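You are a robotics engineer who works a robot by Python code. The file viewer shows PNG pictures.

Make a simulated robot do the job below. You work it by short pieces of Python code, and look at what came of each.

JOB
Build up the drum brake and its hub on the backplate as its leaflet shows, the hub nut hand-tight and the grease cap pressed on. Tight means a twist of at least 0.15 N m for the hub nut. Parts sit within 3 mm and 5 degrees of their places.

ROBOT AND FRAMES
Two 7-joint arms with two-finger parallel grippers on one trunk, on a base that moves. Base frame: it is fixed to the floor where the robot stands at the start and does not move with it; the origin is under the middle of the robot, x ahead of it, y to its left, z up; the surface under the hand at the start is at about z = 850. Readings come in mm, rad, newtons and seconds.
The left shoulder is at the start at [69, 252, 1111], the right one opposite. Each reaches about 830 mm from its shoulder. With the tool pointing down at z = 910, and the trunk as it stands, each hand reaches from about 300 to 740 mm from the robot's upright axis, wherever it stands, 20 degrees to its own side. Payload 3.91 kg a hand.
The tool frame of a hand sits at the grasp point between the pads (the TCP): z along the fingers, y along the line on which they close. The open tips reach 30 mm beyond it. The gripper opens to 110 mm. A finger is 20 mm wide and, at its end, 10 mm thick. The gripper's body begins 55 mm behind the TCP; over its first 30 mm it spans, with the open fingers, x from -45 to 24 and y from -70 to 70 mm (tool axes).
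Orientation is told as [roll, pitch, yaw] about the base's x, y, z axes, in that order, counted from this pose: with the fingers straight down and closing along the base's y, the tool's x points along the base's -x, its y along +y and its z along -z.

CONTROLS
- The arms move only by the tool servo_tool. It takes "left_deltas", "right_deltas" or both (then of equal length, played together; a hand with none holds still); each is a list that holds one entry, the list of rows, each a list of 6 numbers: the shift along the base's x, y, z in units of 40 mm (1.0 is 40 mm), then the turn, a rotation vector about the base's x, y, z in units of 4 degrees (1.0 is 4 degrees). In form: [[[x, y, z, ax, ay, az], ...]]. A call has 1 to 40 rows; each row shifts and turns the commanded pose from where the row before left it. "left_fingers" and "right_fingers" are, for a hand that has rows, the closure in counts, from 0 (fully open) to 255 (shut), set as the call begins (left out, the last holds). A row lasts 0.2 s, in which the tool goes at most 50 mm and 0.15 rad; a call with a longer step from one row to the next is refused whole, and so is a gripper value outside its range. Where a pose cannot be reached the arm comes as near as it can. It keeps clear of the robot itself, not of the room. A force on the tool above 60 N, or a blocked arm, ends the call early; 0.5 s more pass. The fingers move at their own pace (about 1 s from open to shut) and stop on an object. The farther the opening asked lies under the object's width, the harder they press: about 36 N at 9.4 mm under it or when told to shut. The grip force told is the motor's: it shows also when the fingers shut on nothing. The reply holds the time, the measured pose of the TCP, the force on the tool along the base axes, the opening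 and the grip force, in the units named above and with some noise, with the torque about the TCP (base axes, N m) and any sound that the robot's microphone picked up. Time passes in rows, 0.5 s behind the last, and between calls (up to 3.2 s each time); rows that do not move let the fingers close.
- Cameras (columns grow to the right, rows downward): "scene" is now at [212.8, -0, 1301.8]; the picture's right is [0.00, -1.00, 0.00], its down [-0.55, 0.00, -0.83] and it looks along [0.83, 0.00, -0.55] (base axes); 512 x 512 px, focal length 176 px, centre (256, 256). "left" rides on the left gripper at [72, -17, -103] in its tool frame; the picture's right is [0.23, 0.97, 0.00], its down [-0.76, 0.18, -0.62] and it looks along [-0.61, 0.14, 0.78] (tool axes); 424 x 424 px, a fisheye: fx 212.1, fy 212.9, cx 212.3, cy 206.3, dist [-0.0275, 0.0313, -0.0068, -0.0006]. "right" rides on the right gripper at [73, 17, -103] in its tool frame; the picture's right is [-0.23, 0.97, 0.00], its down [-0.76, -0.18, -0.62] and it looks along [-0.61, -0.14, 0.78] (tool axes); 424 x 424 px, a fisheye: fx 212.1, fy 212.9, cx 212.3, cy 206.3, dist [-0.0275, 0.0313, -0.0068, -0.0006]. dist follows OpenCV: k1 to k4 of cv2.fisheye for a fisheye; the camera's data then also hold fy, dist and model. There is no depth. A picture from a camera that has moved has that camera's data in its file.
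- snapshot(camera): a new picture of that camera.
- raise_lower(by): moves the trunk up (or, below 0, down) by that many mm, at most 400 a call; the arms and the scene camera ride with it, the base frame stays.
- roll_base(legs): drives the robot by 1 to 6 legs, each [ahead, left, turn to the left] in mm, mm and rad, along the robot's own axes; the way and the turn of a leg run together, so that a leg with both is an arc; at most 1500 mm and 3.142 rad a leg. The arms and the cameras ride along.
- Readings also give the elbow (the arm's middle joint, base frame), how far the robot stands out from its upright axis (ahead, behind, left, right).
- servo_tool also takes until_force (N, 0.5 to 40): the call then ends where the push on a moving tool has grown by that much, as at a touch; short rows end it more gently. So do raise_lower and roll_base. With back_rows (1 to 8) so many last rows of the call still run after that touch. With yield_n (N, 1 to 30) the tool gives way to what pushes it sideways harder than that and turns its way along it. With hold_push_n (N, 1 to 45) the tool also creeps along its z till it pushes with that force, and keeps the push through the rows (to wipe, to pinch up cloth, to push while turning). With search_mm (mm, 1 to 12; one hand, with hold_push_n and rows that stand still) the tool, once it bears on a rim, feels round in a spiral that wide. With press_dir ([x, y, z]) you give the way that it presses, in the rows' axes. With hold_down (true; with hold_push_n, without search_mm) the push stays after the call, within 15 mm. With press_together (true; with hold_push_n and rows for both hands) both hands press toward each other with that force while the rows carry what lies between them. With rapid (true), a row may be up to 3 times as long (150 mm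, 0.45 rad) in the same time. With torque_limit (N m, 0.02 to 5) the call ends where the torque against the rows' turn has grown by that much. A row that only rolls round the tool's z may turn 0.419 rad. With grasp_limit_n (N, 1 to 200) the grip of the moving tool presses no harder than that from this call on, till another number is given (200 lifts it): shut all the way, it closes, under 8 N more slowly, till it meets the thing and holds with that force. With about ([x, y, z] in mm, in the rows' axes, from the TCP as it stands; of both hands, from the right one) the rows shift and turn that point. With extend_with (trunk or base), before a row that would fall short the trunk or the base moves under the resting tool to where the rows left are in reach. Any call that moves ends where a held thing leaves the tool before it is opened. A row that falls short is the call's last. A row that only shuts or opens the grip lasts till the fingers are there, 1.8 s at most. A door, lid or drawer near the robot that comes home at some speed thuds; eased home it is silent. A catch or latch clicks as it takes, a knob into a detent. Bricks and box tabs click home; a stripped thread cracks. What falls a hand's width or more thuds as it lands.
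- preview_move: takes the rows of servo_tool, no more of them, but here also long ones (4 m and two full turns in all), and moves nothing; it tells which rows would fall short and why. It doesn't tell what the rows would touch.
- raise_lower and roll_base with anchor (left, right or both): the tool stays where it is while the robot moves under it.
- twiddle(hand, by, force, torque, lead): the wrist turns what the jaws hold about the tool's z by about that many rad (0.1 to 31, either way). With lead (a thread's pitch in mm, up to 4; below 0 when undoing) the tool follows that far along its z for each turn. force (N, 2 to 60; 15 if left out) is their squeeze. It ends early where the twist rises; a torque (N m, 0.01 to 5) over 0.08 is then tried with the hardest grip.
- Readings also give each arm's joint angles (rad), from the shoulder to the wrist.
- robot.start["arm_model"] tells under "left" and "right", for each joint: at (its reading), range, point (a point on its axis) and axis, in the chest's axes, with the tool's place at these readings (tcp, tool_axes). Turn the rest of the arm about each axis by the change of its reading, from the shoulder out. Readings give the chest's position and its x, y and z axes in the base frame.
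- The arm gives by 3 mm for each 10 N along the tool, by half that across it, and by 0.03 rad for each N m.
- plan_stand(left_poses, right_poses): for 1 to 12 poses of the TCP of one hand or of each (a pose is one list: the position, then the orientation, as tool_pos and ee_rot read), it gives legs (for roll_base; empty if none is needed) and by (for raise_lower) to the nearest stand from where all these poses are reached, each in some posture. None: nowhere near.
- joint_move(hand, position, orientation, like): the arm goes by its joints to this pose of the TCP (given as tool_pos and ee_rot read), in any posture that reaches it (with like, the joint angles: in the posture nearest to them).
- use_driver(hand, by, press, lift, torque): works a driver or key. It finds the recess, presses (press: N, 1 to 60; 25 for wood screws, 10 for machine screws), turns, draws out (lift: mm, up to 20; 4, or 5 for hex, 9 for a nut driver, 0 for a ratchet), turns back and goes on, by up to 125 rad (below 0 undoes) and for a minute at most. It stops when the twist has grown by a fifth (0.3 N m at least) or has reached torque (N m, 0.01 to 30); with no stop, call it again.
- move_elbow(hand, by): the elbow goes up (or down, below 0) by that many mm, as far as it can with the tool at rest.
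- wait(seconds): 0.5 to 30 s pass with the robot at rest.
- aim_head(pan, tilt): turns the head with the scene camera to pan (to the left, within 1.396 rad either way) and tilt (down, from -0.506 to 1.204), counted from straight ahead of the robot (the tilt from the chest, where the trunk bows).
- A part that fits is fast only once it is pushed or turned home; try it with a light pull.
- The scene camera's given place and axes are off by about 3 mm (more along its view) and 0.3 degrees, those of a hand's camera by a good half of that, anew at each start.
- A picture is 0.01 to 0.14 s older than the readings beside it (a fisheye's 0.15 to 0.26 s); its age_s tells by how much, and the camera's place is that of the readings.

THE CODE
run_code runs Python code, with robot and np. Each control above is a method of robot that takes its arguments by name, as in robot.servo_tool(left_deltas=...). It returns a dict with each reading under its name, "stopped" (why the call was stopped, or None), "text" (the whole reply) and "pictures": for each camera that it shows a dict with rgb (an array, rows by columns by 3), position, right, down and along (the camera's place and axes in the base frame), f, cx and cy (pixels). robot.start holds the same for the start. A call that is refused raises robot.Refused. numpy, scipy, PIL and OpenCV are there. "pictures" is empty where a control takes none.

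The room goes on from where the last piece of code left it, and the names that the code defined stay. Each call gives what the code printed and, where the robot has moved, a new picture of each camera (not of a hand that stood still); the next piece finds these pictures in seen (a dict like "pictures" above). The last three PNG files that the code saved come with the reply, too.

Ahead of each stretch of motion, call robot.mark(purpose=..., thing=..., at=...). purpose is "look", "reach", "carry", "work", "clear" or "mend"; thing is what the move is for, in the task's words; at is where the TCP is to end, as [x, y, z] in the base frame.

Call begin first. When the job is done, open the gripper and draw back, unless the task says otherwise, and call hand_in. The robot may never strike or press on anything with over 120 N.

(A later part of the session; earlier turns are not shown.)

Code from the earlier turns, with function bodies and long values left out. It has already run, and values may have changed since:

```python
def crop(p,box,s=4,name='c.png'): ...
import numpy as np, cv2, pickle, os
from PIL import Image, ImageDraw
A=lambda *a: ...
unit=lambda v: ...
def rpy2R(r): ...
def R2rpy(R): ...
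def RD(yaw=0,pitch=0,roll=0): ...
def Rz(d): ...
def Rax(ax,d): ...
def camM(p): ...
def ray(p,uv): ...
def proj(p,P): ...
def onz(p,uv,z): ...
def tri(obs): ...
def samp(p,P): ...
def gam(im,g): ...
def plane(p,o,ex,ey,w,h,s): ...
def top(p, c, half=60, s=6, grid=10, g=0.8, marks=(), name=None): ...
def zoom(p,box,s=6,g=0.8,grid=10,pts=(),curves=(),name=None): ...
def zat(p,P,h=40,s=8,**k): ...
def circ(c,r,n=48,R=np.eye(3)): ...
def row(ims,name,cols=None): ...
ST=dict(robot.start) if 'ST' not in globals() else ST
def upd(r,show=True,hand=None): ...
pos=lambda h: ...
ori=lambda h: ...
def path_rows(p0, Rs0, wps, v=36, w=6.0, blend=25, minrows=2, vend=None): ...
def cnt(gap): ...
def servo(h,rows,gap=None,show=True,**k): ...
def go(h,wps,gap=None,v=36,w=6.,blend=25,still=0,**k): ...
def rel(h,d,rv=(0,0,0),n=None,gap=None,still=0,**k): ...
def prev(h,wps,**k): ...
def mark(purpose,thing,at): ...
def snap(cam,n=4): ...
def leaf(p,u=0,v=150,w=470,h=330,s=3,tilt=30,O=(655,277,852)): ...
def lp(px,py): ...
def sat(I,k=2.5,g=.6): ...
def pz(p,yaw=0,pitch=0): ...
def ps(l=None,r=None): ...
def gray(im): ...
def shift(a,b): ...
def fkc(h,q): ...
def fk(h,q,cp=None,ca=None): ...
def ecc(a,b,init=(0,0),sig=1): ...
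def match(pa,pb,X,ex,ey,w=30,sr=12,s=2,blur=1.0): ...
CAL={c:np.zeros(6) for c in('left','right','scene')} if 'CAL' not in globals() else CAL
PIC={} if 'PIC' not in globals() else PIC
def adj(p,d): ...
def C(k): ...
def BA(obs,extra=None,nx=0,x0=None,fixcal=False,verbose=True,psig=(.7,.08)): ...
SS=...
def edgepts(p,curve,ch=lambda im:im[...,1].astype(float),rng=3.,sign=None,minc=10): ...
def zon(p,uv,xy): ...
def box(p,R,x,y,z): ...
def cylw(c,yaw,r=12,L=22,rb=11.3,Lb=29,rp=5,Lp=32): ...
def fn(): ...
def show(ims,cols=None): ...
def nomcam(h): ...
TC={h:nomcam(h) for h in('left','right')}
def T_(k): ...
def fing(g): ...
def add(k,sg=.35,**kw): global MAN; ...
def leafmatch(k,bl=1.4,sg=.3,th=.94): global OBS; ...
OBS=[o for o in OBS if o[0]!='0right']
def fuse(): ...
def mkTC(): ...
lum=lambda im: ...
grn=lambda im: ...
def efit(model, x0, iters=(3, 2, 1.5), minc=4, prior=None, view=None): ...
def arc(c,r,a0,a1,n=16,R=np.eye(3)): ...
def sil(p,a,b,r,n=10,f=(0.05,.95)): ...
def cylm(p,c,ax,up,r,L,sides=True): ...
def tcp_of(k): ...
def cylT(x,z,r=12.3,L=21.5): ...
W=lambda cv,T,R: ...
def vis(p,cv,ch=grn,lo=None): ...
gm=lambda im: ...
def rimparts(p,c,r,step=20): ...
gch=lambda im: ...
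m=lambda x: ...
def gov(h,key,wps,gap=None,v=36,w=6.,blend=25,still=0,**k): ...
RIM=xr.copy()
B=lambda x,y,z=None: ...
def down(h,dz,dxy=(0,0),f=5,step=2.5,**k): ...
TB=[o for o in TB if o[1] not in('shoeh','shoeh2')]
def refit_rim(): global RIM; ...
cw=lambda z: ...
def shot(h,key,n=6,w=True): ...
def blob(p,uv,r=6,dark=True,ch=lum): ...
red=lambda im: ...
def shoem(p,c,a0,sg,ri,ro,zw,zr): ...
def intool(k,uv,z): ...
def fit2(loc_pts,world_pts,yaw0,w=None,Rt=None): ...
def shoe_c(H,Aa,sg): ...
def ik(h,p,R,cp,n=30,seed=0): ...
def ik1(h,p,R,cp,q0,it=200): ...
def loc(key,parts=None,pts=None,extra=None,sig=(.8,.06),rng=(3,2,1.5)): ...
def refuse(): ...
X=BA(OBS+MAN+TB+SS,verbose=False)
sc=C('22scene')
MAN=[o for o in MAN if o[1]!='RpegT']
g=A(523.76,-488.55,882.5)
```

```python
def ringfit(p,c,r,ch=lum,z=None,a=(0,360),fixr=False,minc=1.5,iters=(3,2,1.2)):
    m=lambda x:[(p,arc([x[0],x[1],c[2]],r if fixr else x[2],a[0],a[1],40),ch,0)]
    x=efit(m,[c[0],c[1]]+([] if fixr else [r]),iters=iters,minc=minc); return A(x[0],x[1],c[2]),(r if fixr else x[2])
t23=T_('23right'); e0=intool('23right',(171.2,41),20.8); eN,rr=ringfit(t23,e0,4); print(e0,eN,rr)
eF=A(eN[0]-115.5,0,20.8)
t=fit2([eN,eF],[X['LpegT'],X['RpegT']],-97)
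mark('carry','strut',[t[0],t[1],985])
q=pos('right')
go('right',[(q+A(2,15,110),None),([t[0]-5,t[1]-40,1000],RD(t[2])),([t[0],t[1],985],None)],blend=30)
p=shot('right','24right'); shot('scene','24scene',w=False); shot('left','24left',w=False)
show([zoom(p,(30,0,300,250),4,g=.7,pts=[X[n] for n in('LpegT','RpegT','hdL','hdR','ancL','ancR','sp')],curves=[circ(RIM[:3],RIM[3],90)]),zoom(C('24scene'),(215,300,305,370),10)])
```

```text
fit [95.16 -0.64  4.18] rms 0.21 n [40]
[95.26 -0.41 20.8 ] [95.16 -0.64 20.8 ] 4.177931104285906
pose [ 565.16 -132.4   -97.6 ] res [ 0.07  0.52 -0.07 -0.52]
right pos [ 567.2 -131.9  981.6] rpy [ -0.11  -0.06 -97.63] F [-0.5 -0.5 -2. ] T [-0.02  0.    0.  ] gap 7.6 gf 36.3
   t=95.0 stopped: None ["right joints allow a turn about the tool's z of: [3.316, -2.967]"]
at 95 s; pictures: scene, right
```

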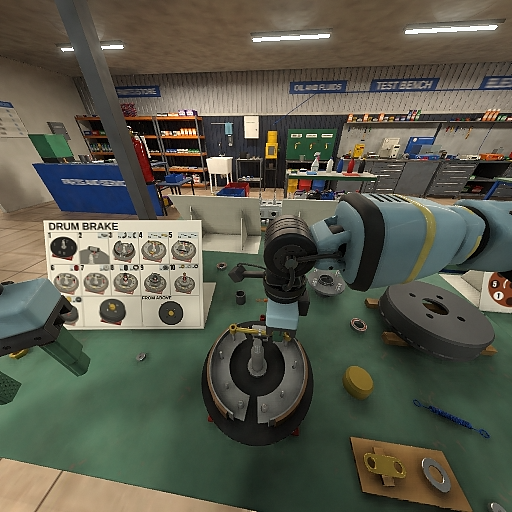

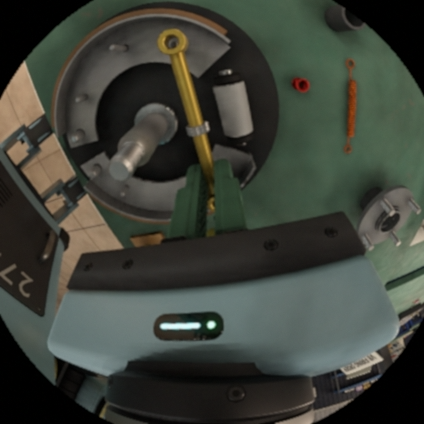

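View /workdir/runs/start0/v038.png

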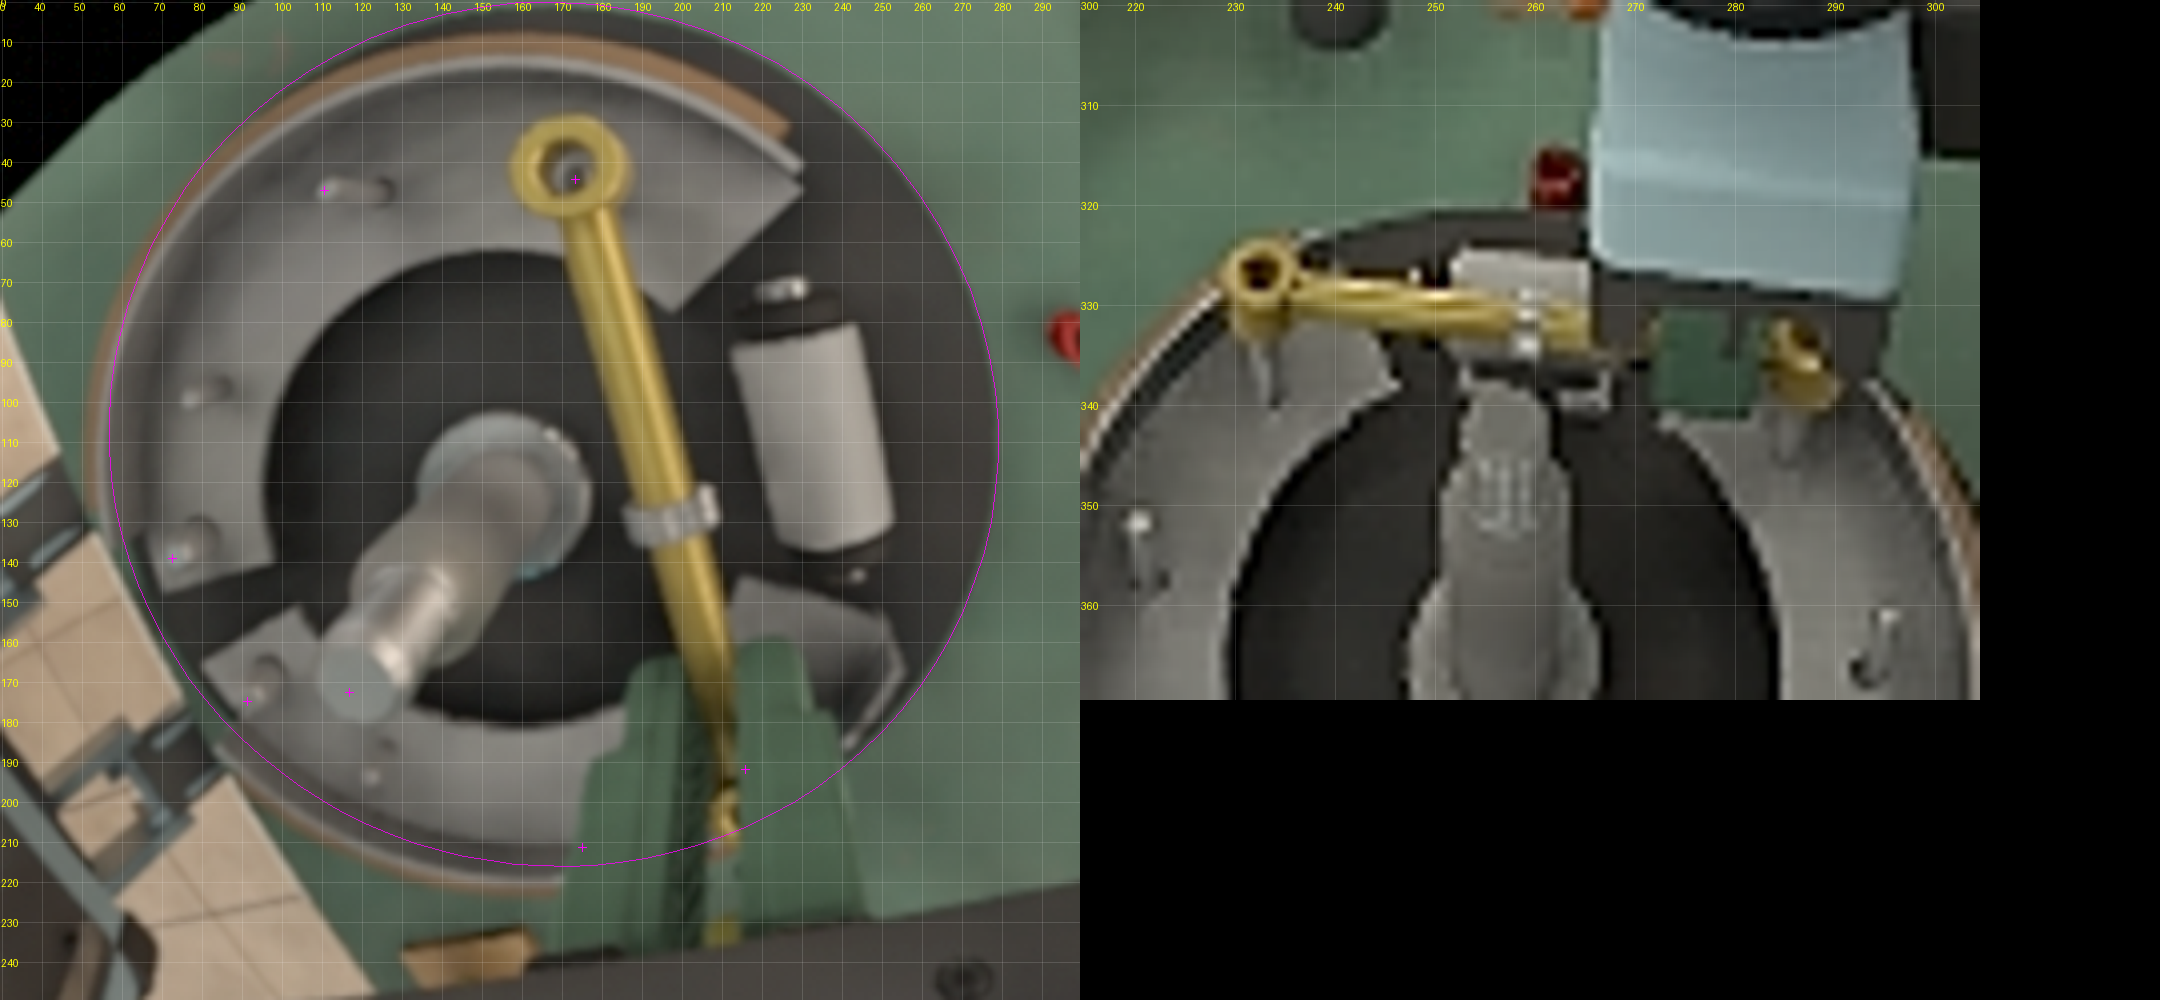

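```python
import time
def show(ims,cols=None):
    time.sleep(1.1); f=fn(); row(ims if isinstance(ims,list) else [ims],f,cols); print('saved',f)
add('24right',.4,hdL=(111.8,46.3),Lpeg2=(77,98.9),ancL=(73.7,138.3),sp=(118.6,171),ancR=(92.3,173.5),Rpeg2=(122.3,193.7),e24=(171.2,41))
add('24scene',.3,e24=(232.4,326.4),hdL=(220.4,351.7),hdR=(295,361.1)); leafmatch('24scene')
X0=X; X=BA(OBS+MAN+TB+SS,verbose=False); mkTC(); refit_rim(); X['RpegT']=onz(C('22scene'),(285.8,338.1),X['LpegT'][2])
T,R=tcp_of('24right'); print(PIC['24right'],T,np.degrees(R2rpy(R)),TC['right']['position'])
eN=intool('23right',(171.2,41),20.8); eF=A(eN[0]-115.5,0,20.8)
print('near',T+R@eN,X['e24'],X['LpegT'],'far',T+R@eF,X['RpegT'])
cv=[circ(T+R@e+A(0,0,dz),r) for e in(eN,eF) for dz,r in((0,4.1),(0,8),(-12,8))]
show([zoom(C('24right'),(150,20,195,65),14,g=.8,grid=5,pts=[X['LpegT']],curves=[circ(T+R@eN-A(0,0,12),4.1)]),zoom(C('24scene'),(222,316,297,351),18,grid=5,pts=[X['LpegT'],X['RpegT']],curves=cv)])
```

```text
24scene 53
fit [527.56 -90.23 898.92 113.78] rms 0.16 n [8, 8, 8, 8, 8, 8, 8, 8, 8, 8, 8, 8, 8, 8, 8, 8, 8, 8, 8, 8, 8, 8, 8, 7, 8, 8, 8, 8, 8, 8, 8, 8, 8, 8, 8, 8, 8, 8, 8, 8, 8, 8, 8, 8, 8, 8]
[-0.27  0.54 -0.24 -0.03  0.01 -0.02] [ 565.73 -132.84  982.37] [ -0.04  -0.07 -97.61] [  75.24   17.84 -106.57]
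near [577.71 -38.47 961.46] [578.08 -38.93 964.38] [577.23 -38.6  947.44] far [ 563.02 -153.03  961.59] [ 562.7  -152.17  947.44]
saved v039.png
at 95 s; pictures: none, as the robot has not moved
```

View /workdir/runs/start0/v039.png

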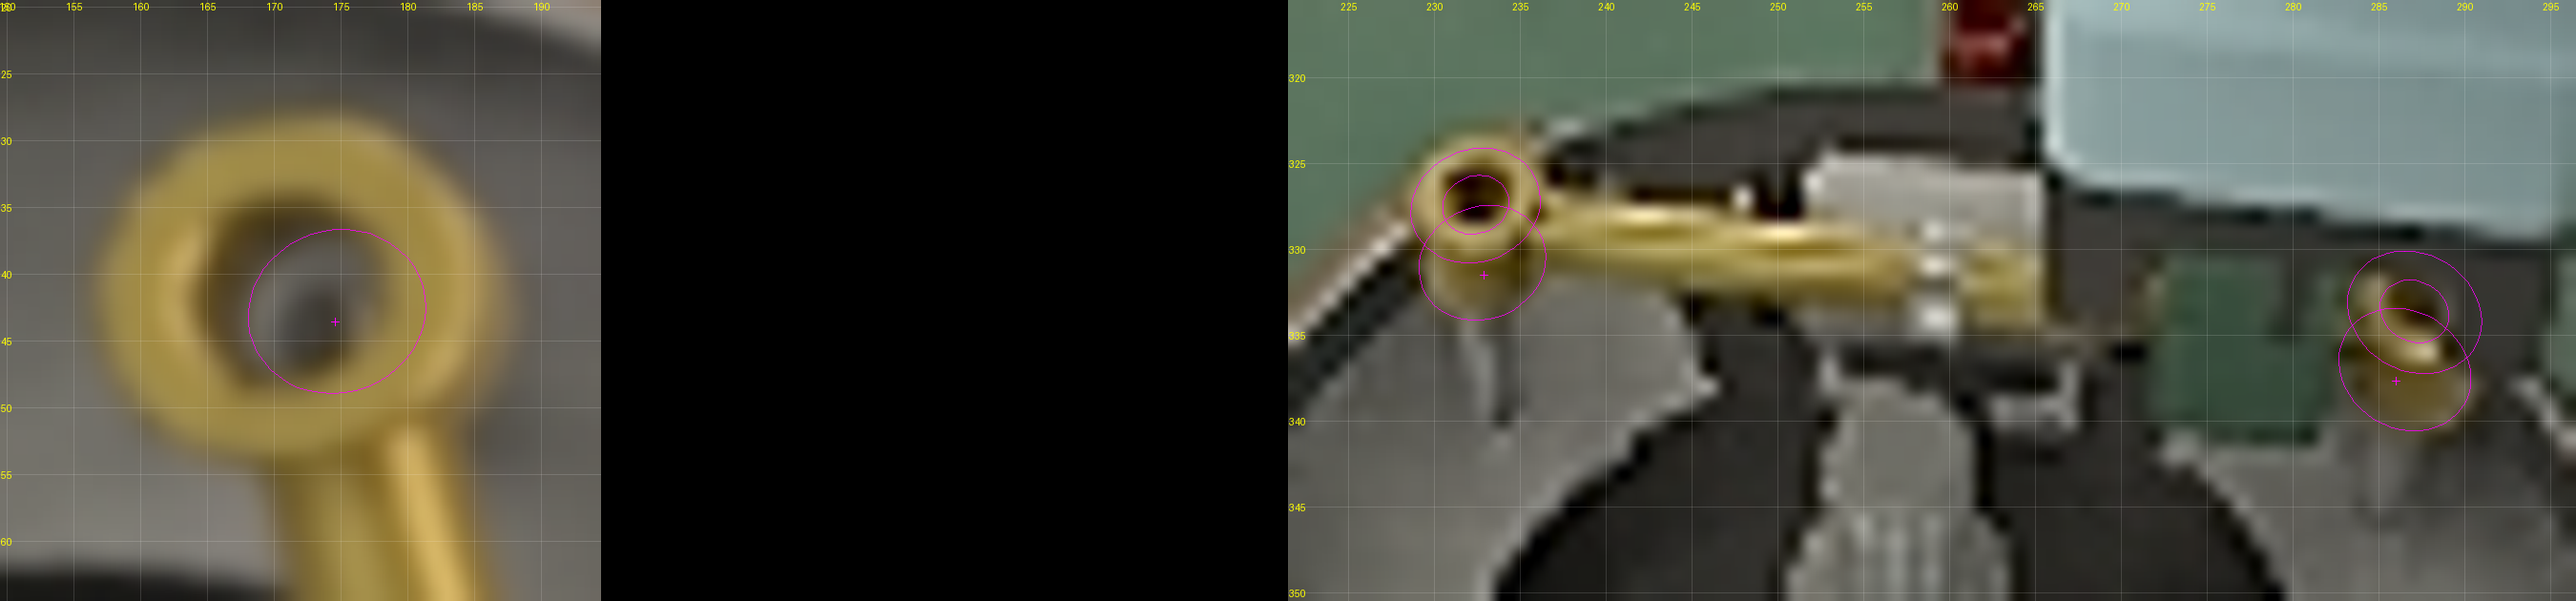

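```python
def show(ims,cols=None):
    ims=ims if isinstance(ims,list) else [ims]; cols=cols or len(ims); rows_=[ims[i:i+cols] for i in range(0,len(ims),cols)]
    Wd=max(sum(i.width for i in r) for r in rows_); Ht=sum(max(i.height for i in r) for r in rows_); O_=Image.new('RGB',(Wd,Ht)); y=0
    for r in rows_:
        x=0
        for i in r: O_.paste(i,(x,y)); x+=i.width
        y+=max(i.height for i in r)
    if max(O_.size)>1980: s=1980/max(O_.size); O_=O_.resize((int(Wd*s),int(Ht*s)),Image.LANCZOS)
    O_.save(fn())
mark('carry','strut',[565.3,-132.5,949])
down('right',40,(-.4,.3),f=4,step=2.5)
p=shot('right','25right'); shot('scene','25scene',w=False)
show([zoom(p,(100,10,300,240),4,g=.7),zoom(C('25scene'),(222,316,302,356),12)])
```

```text
right pos [ 564.6 -131.   951.8] rpy [ -0.06  -0.06 -97.63] F [0.5 0.1 0.4] T [ 0.04 -0.01 -0.01] gap 7.6 gf 36.0
   t=99.0 stopped: stopped in row 15 (right hand): the force on the tool changed by as much as was asked; the commanded pose now lies on the row's line, as far along as the tool got ["right joints allow a turn about the tool's z of: [3.316, -2.967]", "stopped in row 15 (right hand): the force on the tool changed by as much as was asked; the commanded pose now lies on the row's line, as far along as the tool got"]
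at 100 s; pictures: scene, right, v040.png
```

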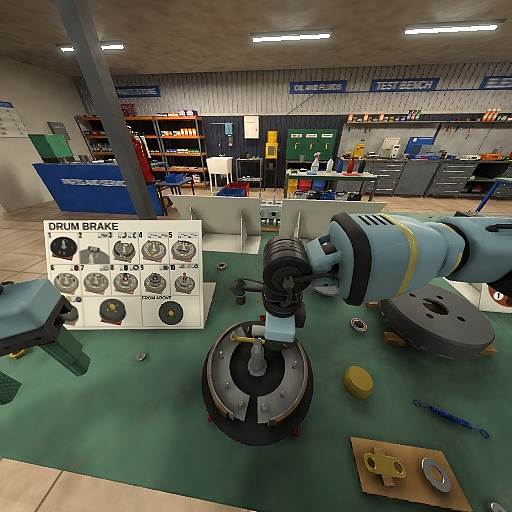

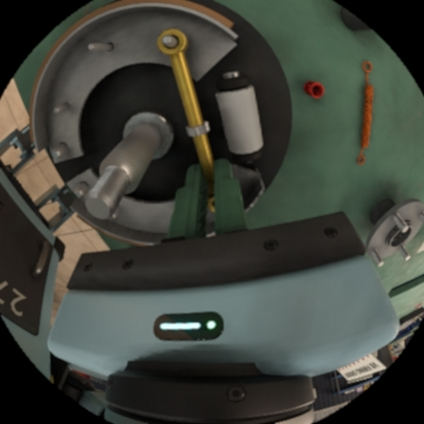

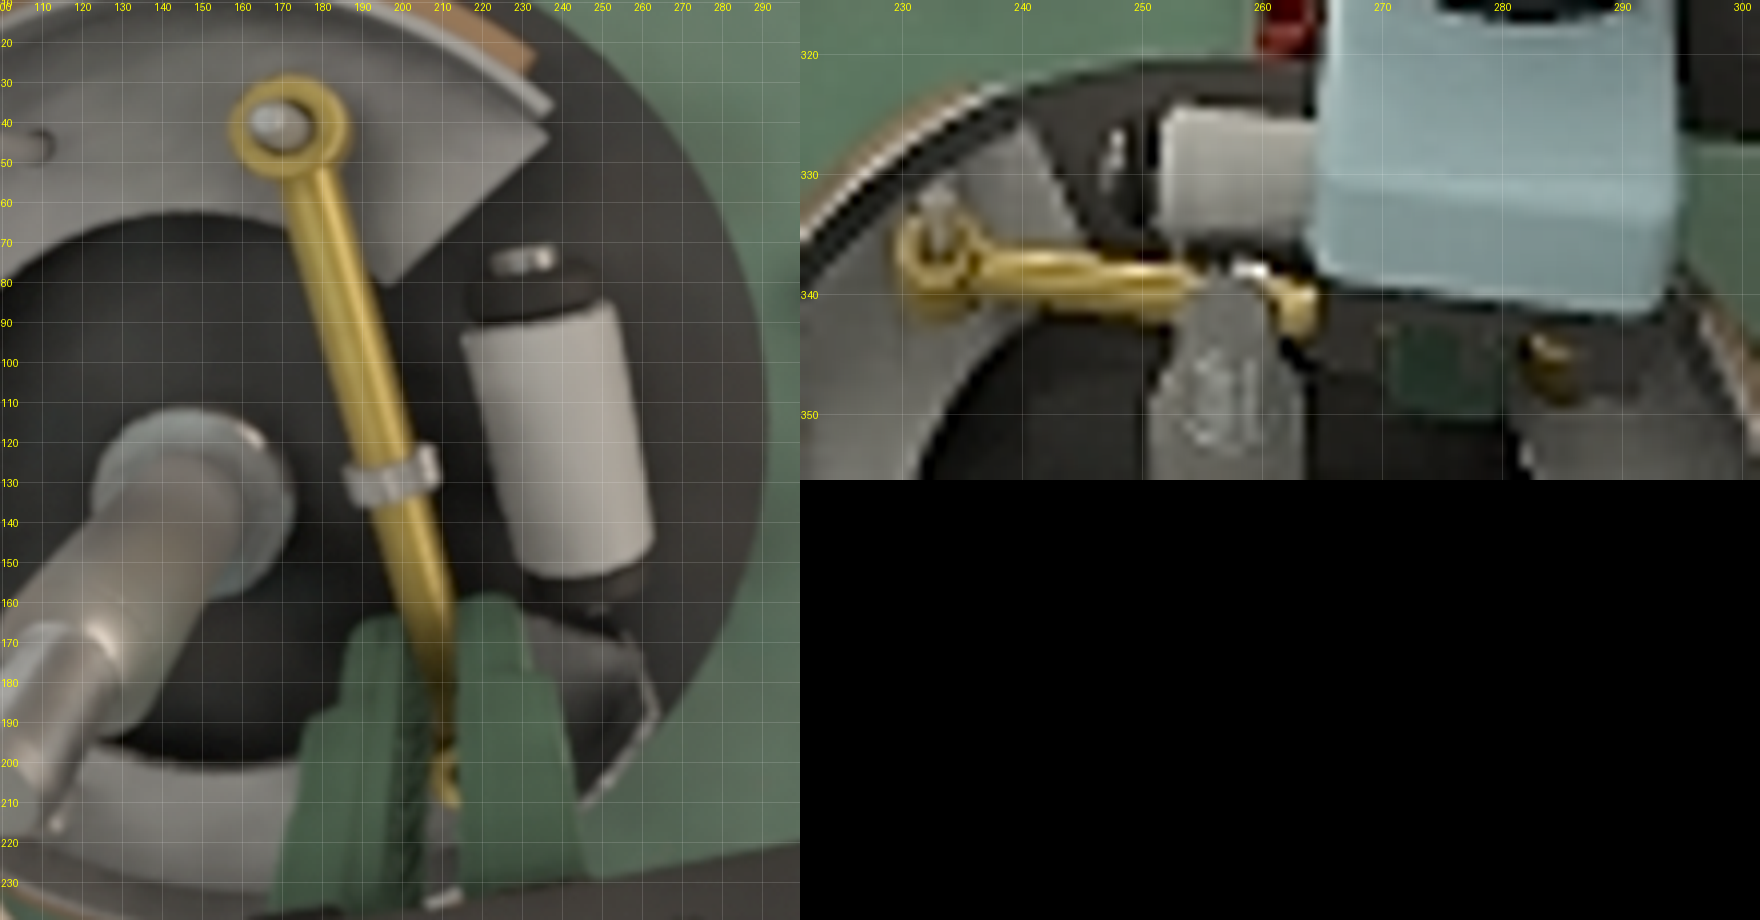

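```python
show([zat(C('15left'),[397,-295,866],36,9,g=1,grid=5),zat(C('16left'),[397,-295,866],36,9,g=1,grid=5),zat(C('6right'),[397,-295,866],24,13,g=1,grid=5)])
q=pos('right')
prev('right',[(q+A(0,0,70),None),([420,-300,1000],None),([394,-314,892],RD(-97))])
ps(None,[pz([394,-314,892],-97),pz([457,-100,947],-97),pz([353.5,-434.7,882],-60),pz([750,-150,882],-97),pz([388,-366,890],-97)])
```

```text
right hand would fall short: row 6, 7, 8, 9 (row 6: joint 4 at its end (1 is at the shoulder); short by 28.0 mm and 0.0 rad; the last pose is in reach with the trunk moved by 100.0 mm; with extend_with the robot looks for a place from which the rows are in reach)
legs: [[0.0, 225.0, 0.0]] | by: -100.0
at 100 s; pictures: scene, v041.png
```

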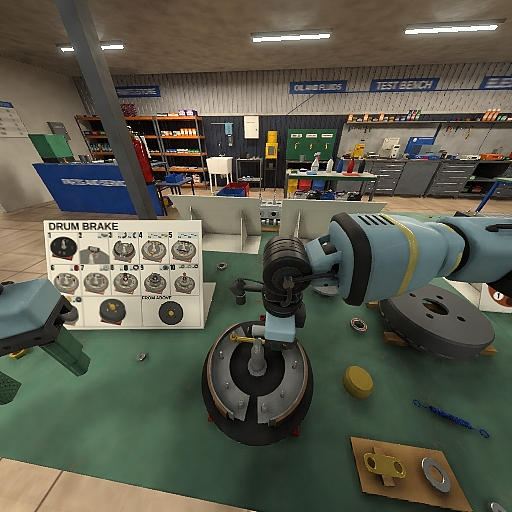

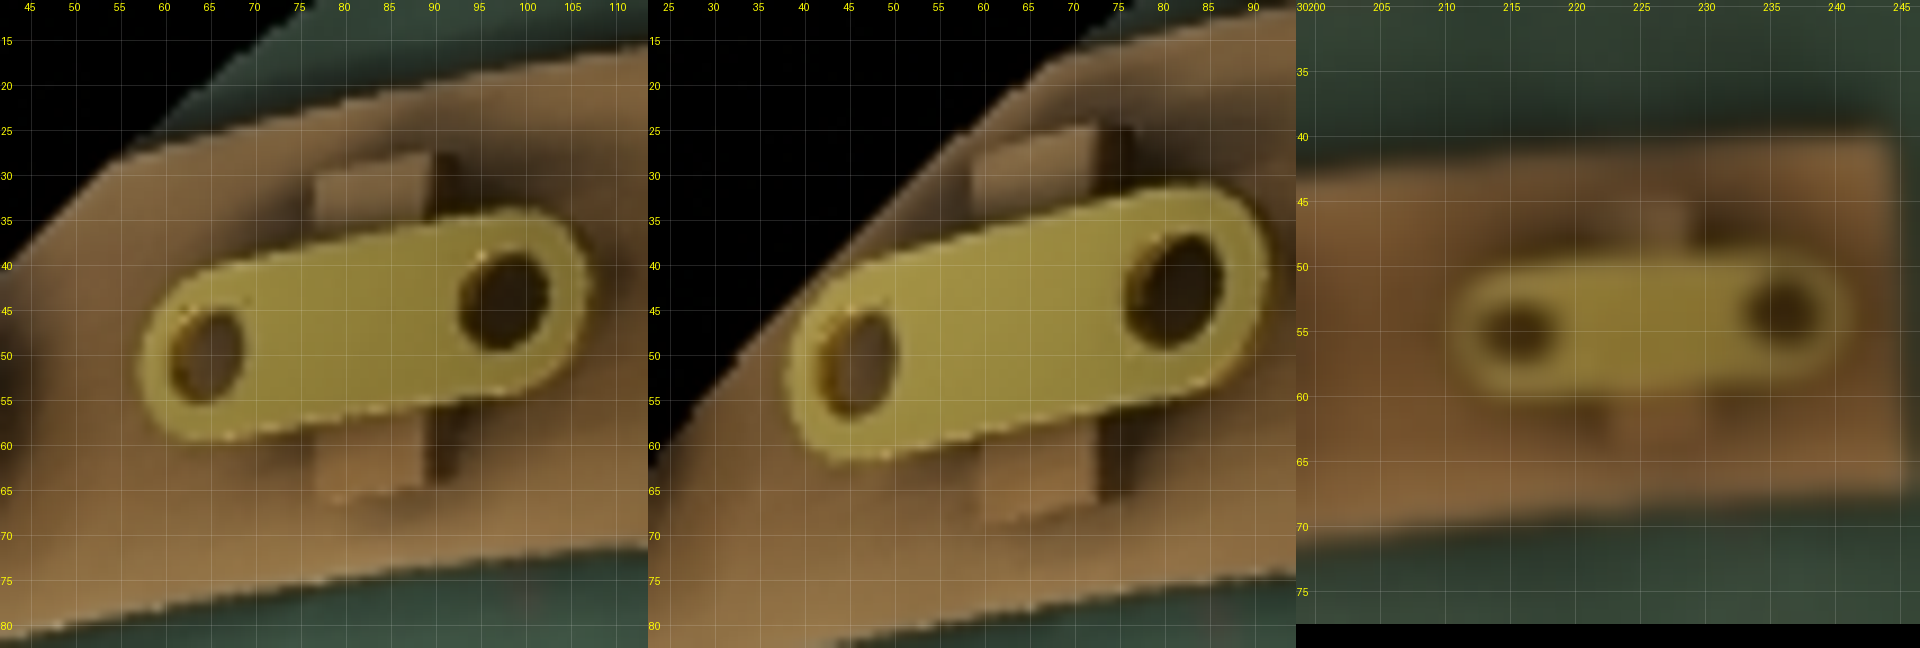

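```python
add('15left',.35,apL=(97.4,43.9),apR=(64.4,50.3)); add('16left',.35,apL=(81.1,42.9),apR=(45.8,51.1)); add('6right',.35,apL=(235.9,53.5),apR=(215.7,55.3))
X1=X['RpegT']; X=BA(OBS+MAN+TB+SS,verbose=False); mkTC(); refit_rim(); X['RpegT']=X1; print(X['apL'],X['apR'],np.linalg.norm(X['apL']-X['apR']))
d=unit((X['apL']-X['apR'])*A(1,1,0)); ya=np.degrees(np.arctan2(d[1],d[0]))-180; ga=(X['apL']+X['apR'])/2-19.5*d; print(ga,ya)
mark('clear','strut',[520,-180,1020])
rel('right',[0,0,0],n=2,gap=14)
q=pos('right')
go('right',[(q+A(0,0,62),None),([520,-185,1020],None)],blend=15)
mark('reach','anchor plate',[ga[0],ga[1],930])
upd(robot.roll_base(legs=[[-30,110,0]],anchor='right')); print(ST['robot x, y, heading'])
go('right',[([ga[0]+8,ga[1]+8,970],RD(ya)),([ga[0],ga[1],930],None)],gap=42)
p=shot('right','26right'); shot('scene','26scene',w=False)
show([zoom(p,(140,60,290,210),6,pts=[X['apL'],X['apR']]),zoom(C('26scene'),(250,300,370,420),8)])
```

```text
fit [527.47 -90.27 898.87 113.84] rms 0.17 n [8, 8, 8, 8, 8, 8, 8, 8, 8, 8, 8, 8, 8, 8, 8, 8, 8, 8, 8, 8, 8, 8, 8, 7, 8, 8, 8, 8, 8, 8, 8, 8, 8, 8, 8, 8, 8, 8, 8, 8, 8, 8, 8, 8, 8, 8]
[ 399.81 -271.34  867.14] [ 395.14 -311.03  867.49] 39.973683578078756
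[ 395.2  -310.55  867.32] -96.71015869114117
right pos [ 564.7 -131.   951.8] rpy [ -0.11  -0.06 -97.63] F [-0.3  0.1  0.5] T [-0.03  0.   -0.01] gap 14.0 gf 0.1
   t=100.3 stopped: None ["right joints allow a turn about the tool's z of: [3.316, -2.967]"]
right pos [ 521.1 -185.4 1019.8] rpy [ -0.06   0.06 -97.63] F [-1.  -0.5 -0.3] T [ 0.01  0.   -0.01] gap 14.0 gf 0.0
   t=101.9 stopped: None ["right joints allow a turn about the tool's z of: [3.142, -3.142]"]
left pos [ 415.6  278.2 1077.8] rpy [-0.29 -0.17 24.98] F [-0.1  0.3 -1.1] T [0.02 0.01 0.01] gap 57.7 gf 0.1
right pos [ 521.1 -185.6 1018.7] rpy [ -0.11  -0.06 -97.63] F [-0.7 -0.9  0.1] T [ 0.04  0.   -0.03] gap 14.0 gf 0.1
   t=104.9 stopped: None []
[109.3, 30.3, -0.001]
right pos [ 421.9 -284.7  977.6] rpy [  0.11   0.06 -97.06] F [ 0.2 -0.5  0.2] T [-0.03  0.   -0.01] gap 41.8 gf 0.1
   t=106.5 stopped: None ['right hand out of reach, approached as far as the arm can: row 6 (row 6: joint 4 at its end (1 is at the shoulder); short by 29.0 mm and 0.0 rad)', "right joints allow a turn about the tool's z of: [3.316, -2.618]"]
at 107 s; pictures: scene, right, left, v042.png
```

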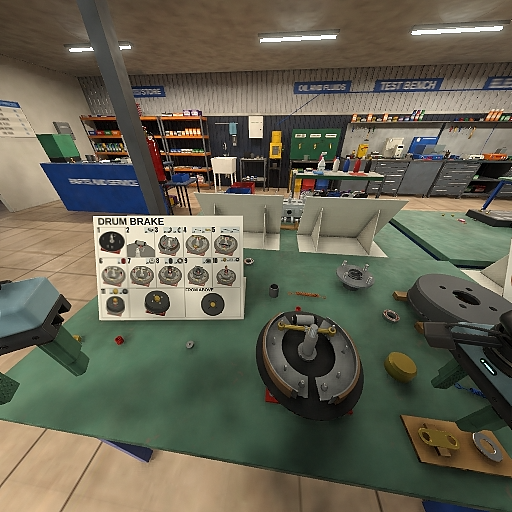

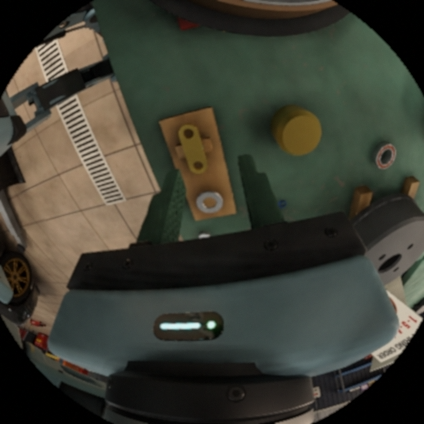

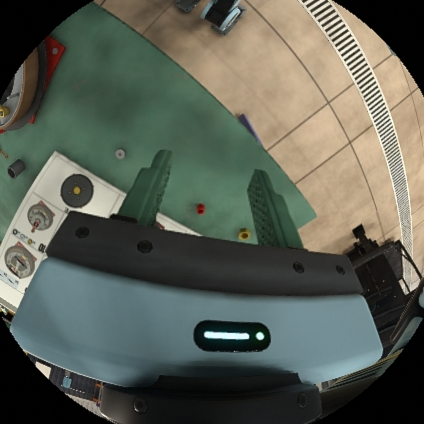

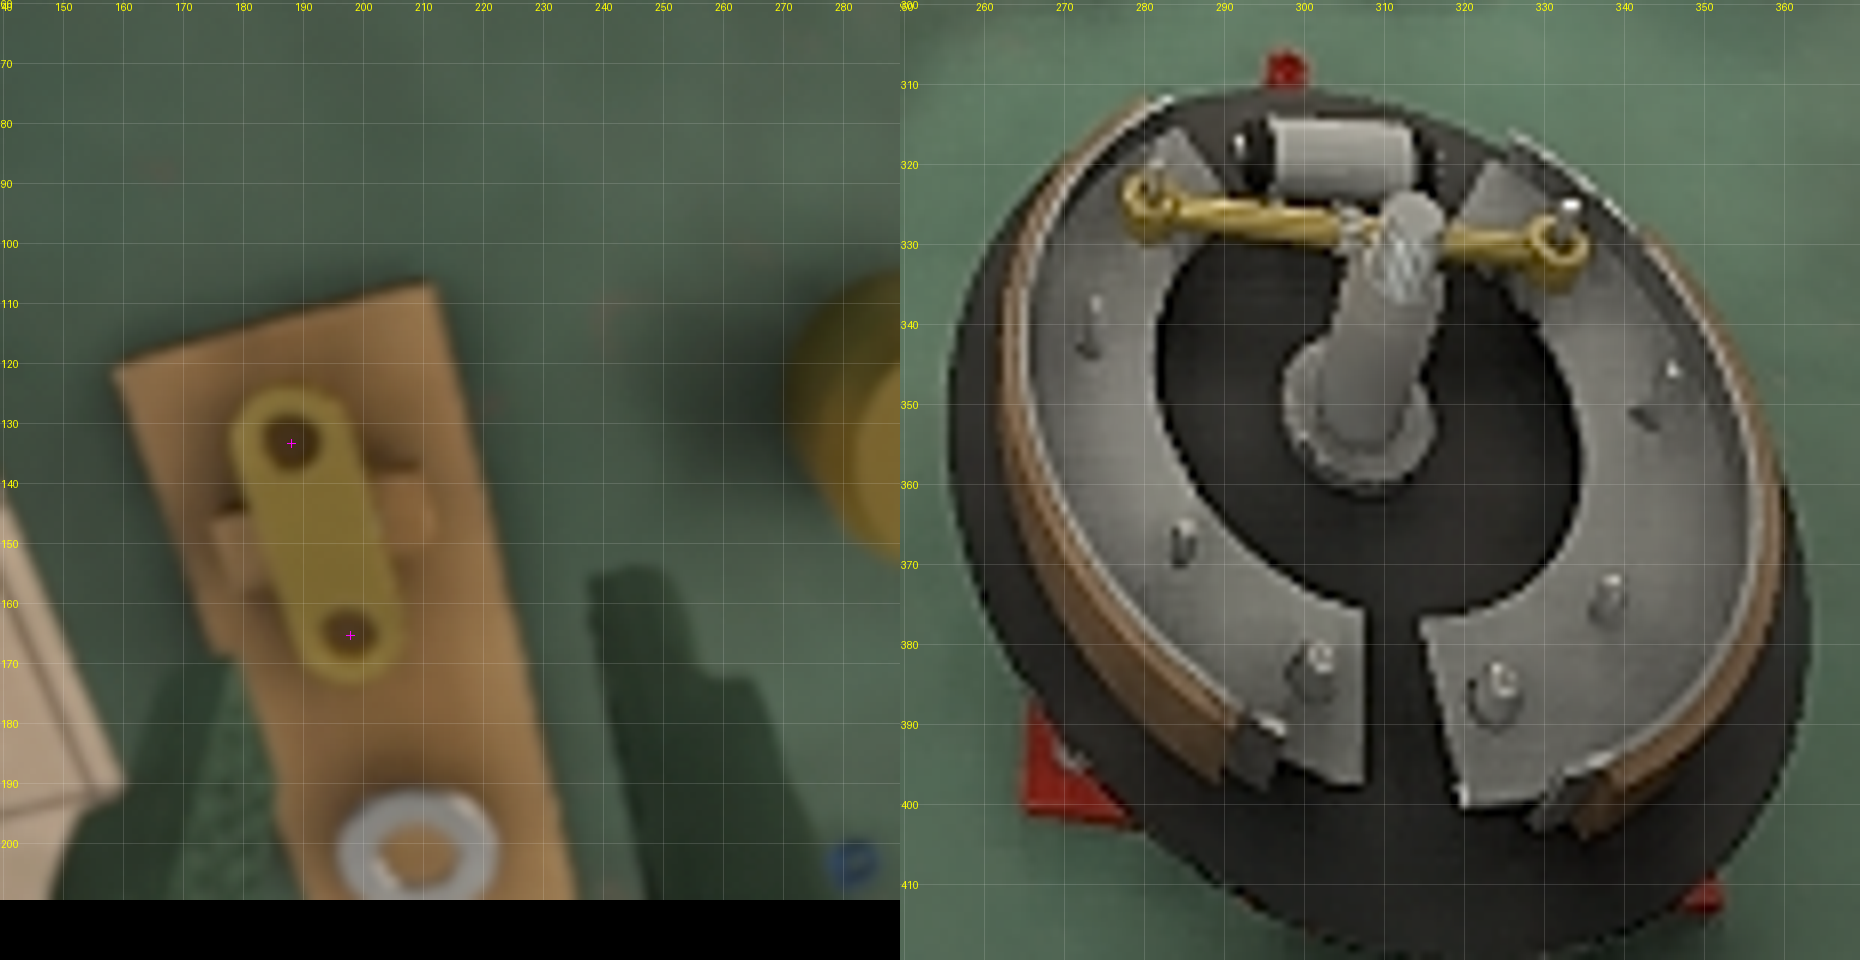

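```python
print(ST['right_joint angles'])
for q4 in(2.513,2.45):
    q_=A(ST['right_joint angles']); q_[3]=q4; _,_,pts=fk('right',q_); print(np.linalg.norm(pts[5]-pts[1]))
mark('reach','anchor plate',[ga[0],ga[1],925])
upd(robot.roll_base(legs=[[-38,0,0]]),True,'right'); print(ST['robot x, y, heading'])
r=prev('right',[([ga[0],ga[1],925],RD(ya)),([ga[0],ga[1],890],None)])
if 'every row' in r['text']:
    go('right',[([ga[0],ga[1],925],RD(ya))],v=25)
    p=shot('right','27right'); shot('scene','27scene',w=False)
    show([zoom(p,(140,80,290,230),6,pts=[X['apL'],X['apR']])])
```

```text
[2.431, 1.386, -1.691, 2.512, -1.353, 1.649, -0.316]
255.94863720616135
274.30786068070967
right pos [ 381.5 -283.3  978.5] rpy [  0.06   0.17 -96.72] F [-0.1  1.1  0.1] T [-0.01 -0.04  0.01] gap 41.8 gf 0.0
   t=108.2 stopped: None []
[72.3, 23.6, -0.002]
every row is in reach
right pos [ 396.4 -310.7  923.9] rpy [ -0.06   0.17 -96.72] F [-0.4 -0.8 -0.1] T [-0.01 -0.02 -0.03] gap 41.8 gf 0.0
   t=109.7 stopped: None ["right joints allow a turn about the tool's z of: [3.316, -2.443]"]
at 110 s; pictures: scene, right, left, v043.png
```

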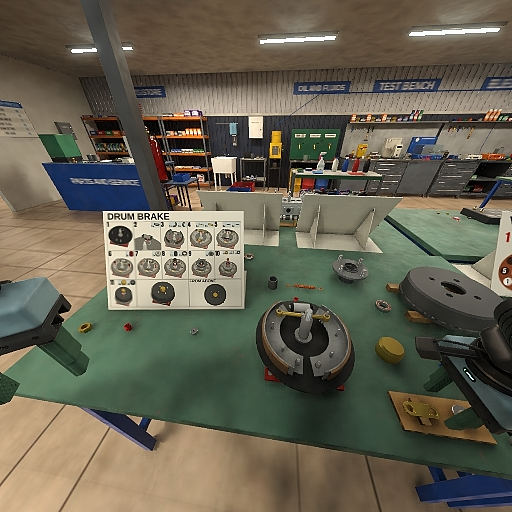

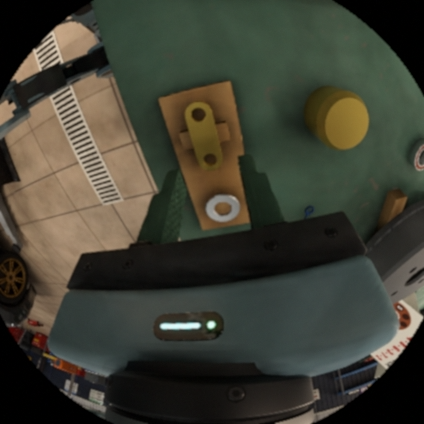

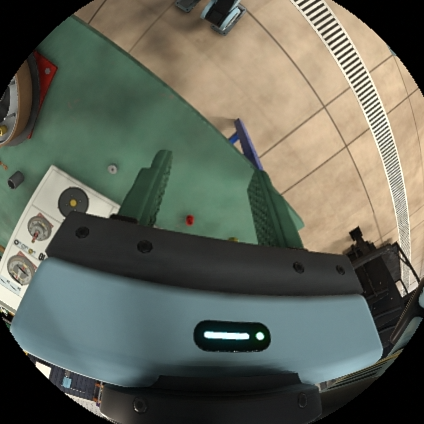

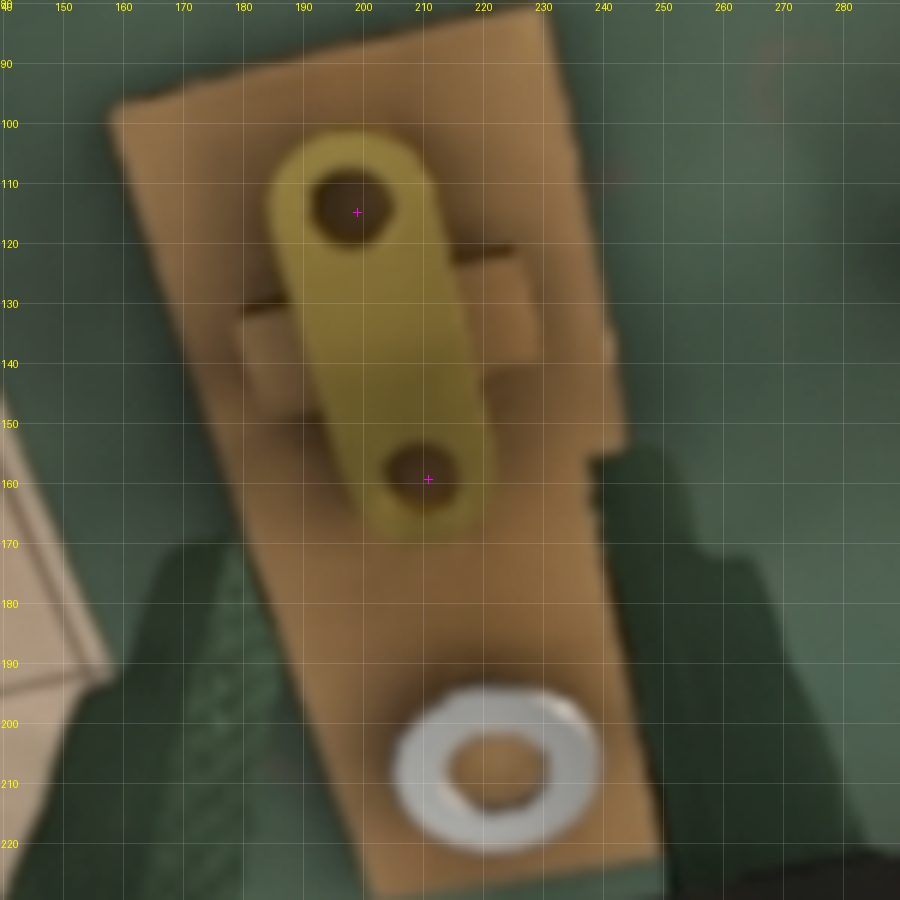

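```python
T,R=loc('27right',[],dict(apL=(198.1,114),apR=(209.6,158.8),wsh=(222.4,207.6)))
g=A(ga[0],ga[1],891.8)
gov('right','27right',[(g,RD(ya))],v=14)
rel('right',[0,0,0],n=1,gap=0)
p=shot('right','28right')
t28=T_('28right')
show([zoom(t28,(150,90,270,230),6,g=.7)])
```

```text
27right d [ 0.75  0.66  0.07 -0.01  0.01  0.01] parts [] pt res [-0.01  0.08  0.41 -0.16 -0.24  0.2 ] rms 0.58
   tcp [ 396.62 -310.79  923.82] rpy [  0.01   0.05 -96.68] reading [ 396.2 -310.7  923.8]
right pos [ 394.1 -310.4  891.9] rpy [ -0.06   0.06 -96.72] F [-0.3 -0.3  0.5] T [ 0.03  0.02 -0.01] gap 41.8 gf 0.1
   t=111.5 stopped: None ["right joints allow a turn about the tool's z of: [3.316, -2.443]"]
right pos [ 394.3 -310.7  892.1] rpy [ -0.06   0.06 -96.72] F [-0.5  0.1 -0.1] T [-0.04 -0.01 -0.01] gap 20.1 gf 36.3
   t=112.3 stopped: None ["right joints allow a turn about the tool's z of: [3.316, -2.443]"]
at 113 s; pictures: scene, right, v044.png
```

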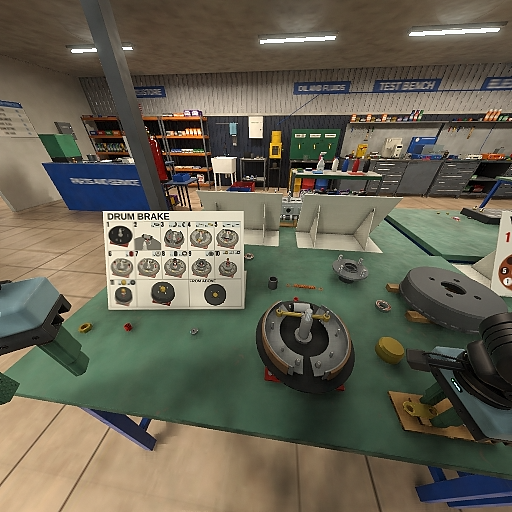

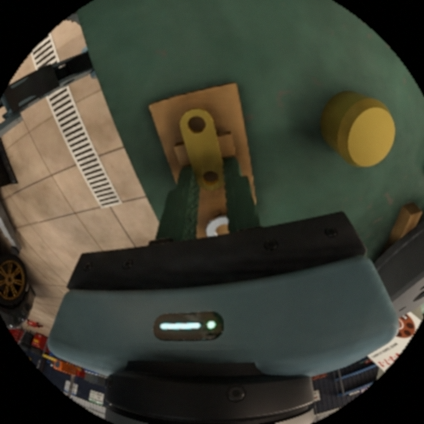

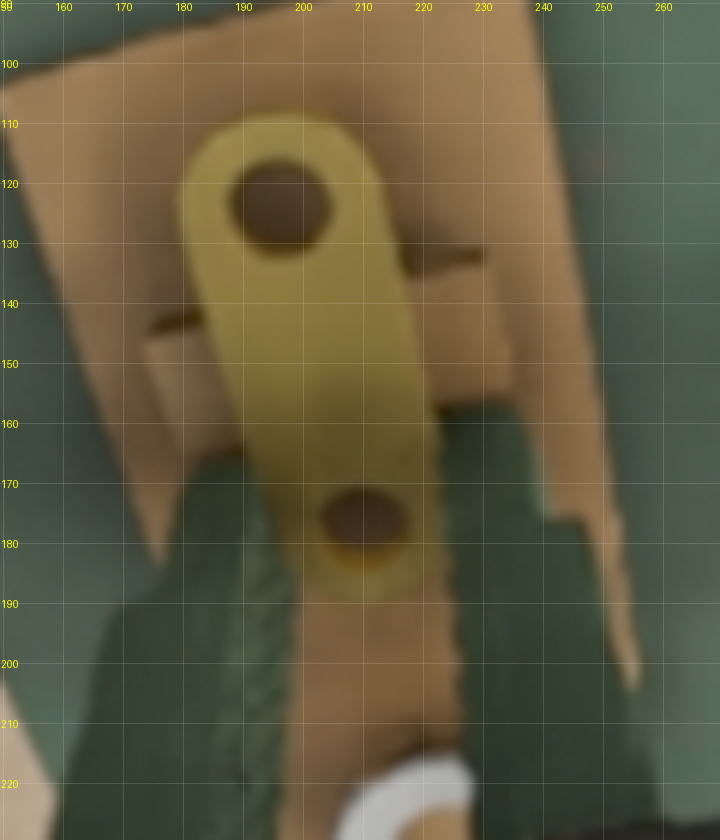

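```python
uN=blob(t28,(196.3,124),11)[0]; uF=A(210.3,177.3)
for z in(23,24.5,26): print(z,intool('28right',uN,z),intool('28right',uF,z))
Bc=np.r_[(X['hdL']+X['hdR'])[:2]/2*.34+X['sp'][:2]*.33+RIM[:2]*.33,RIM[2]]; print(Bc)
def fingers_xy(c,yaw,gap):
    R=RD(yaw); return [np.array([c+R@A(a,s*b,0) for a,b in((10,gap/2),(10,gap/2+10),(-10,gap/2+10),(-10,gap/2),(10,gap/2))]) for s in(-1,1)]
cz=np.r_[X['ancR'][:2],931]
show([zat(C('22scene'),cz,30,14,curves=fingers_xy(cz,-97,22),grid=5),zat(C('16left'),cz,55,7,curves=fingers_xy(cz,-97,22),grid=10)])
```

```text
23 [40.67 -0.27 23.  ] [ 0.71 -0.71 23.  ]
24.5 [40.27 -0.48 24.5 ] [-0.15 -0.92 24.5 ]
26 [39.87 -0.69 26.  ] [-1.02 -1.14 26.  ]
[527.63 -90.41 898.87]
at 113 s; pictures: v045.png
```

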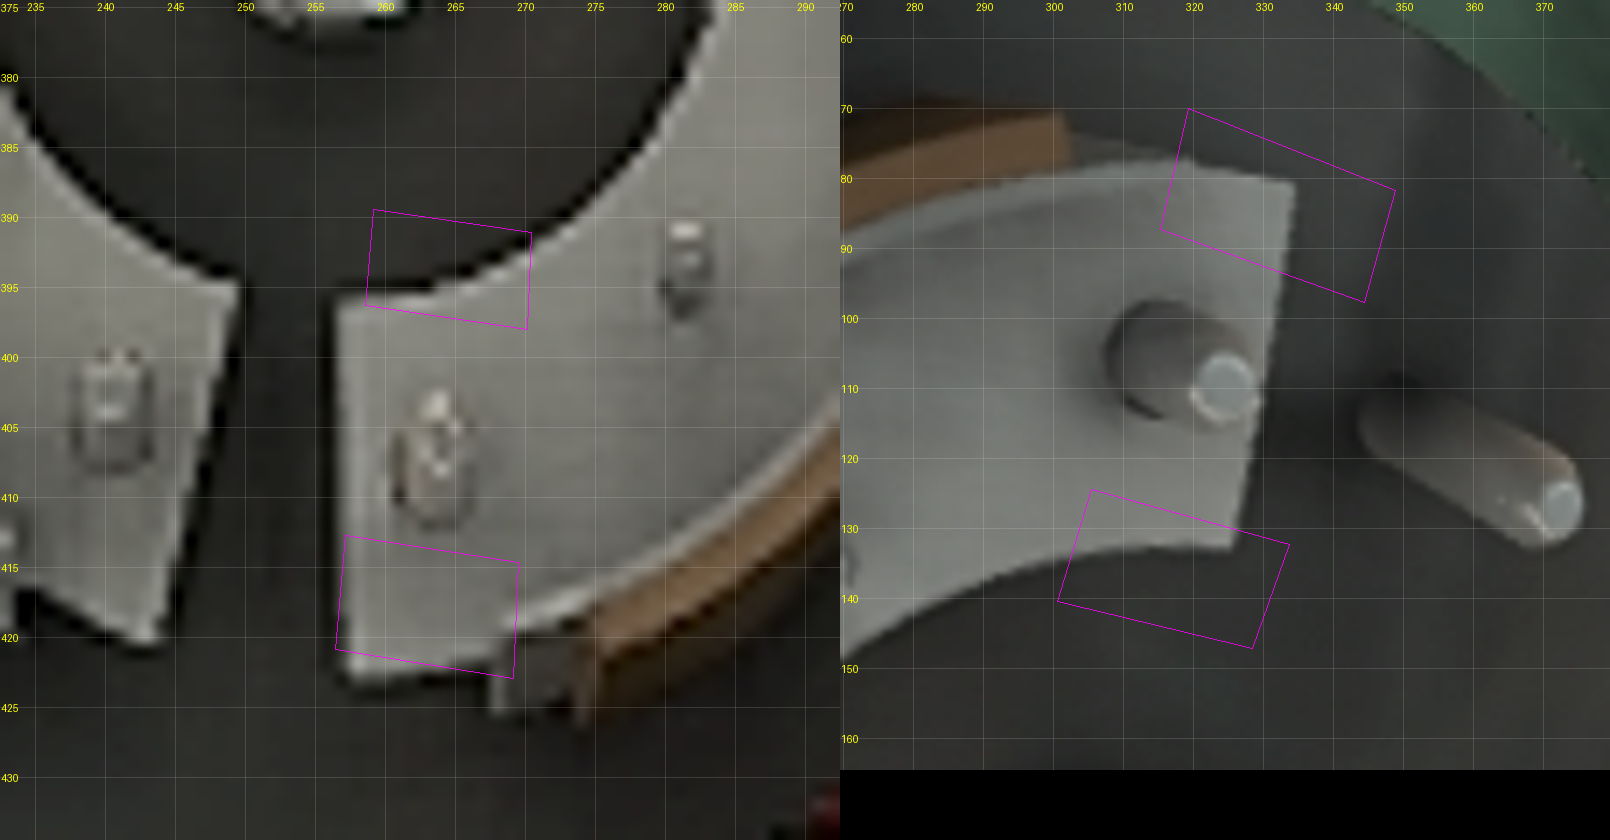

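```python
mark('mend','anchor plate',[397.5,-291.2,894.5])
rel('right',[0,0,4],n=2,gap=29)
rel('right',d*20+A(0,0,1.5),n=3)
down('right',7,f=2.5,step=1)
```

```text
right pos [ 394.1 -310.4  895.6] rpy [ -0.06   0.06 -96.72] F [ 1.  -0.3  0.3] T [-0.04 -0.01  0.01] gap 29.2 gf 0.0
   t=113.8 stopped: None ["right joints allow a turn about the tool's z of: [3.316, -2.443]"]
right pos [ 398.3 -289.6  898.5] rpy [ -0.06   0.06 -96.72] F [-0.1 -0.9  0. ] T [-0.02 -0.01 -0.03] gap 29.2 gf 0.0
   t=114.9 stopped: None ["right joints allow a turn about the tool's z of: [3.316, -2.618]"]
right pos [ 397.7 -291.4  895.9] rpy [ -0.06   0.06 -96.72] F [ 0.9 -0.2  1. ] T [0.   0.01 0.  ] gap 29.2 gf 0.1
   t=116.2 stopped: stopped in row 4 (right hand): the force on the tool changed by as much as was asked; the commanded pose now lies on the row's line, as far along as the tool got ["right joints allow a turn about the tool's z of: [3.316, -2.618]", "stopped in row 4 (right hand): the force on the tool changed by as much as was asked; the commanded pose now lies on the row's line, as far along as the tool got"]
at 116 s; pictures: scene, right
```

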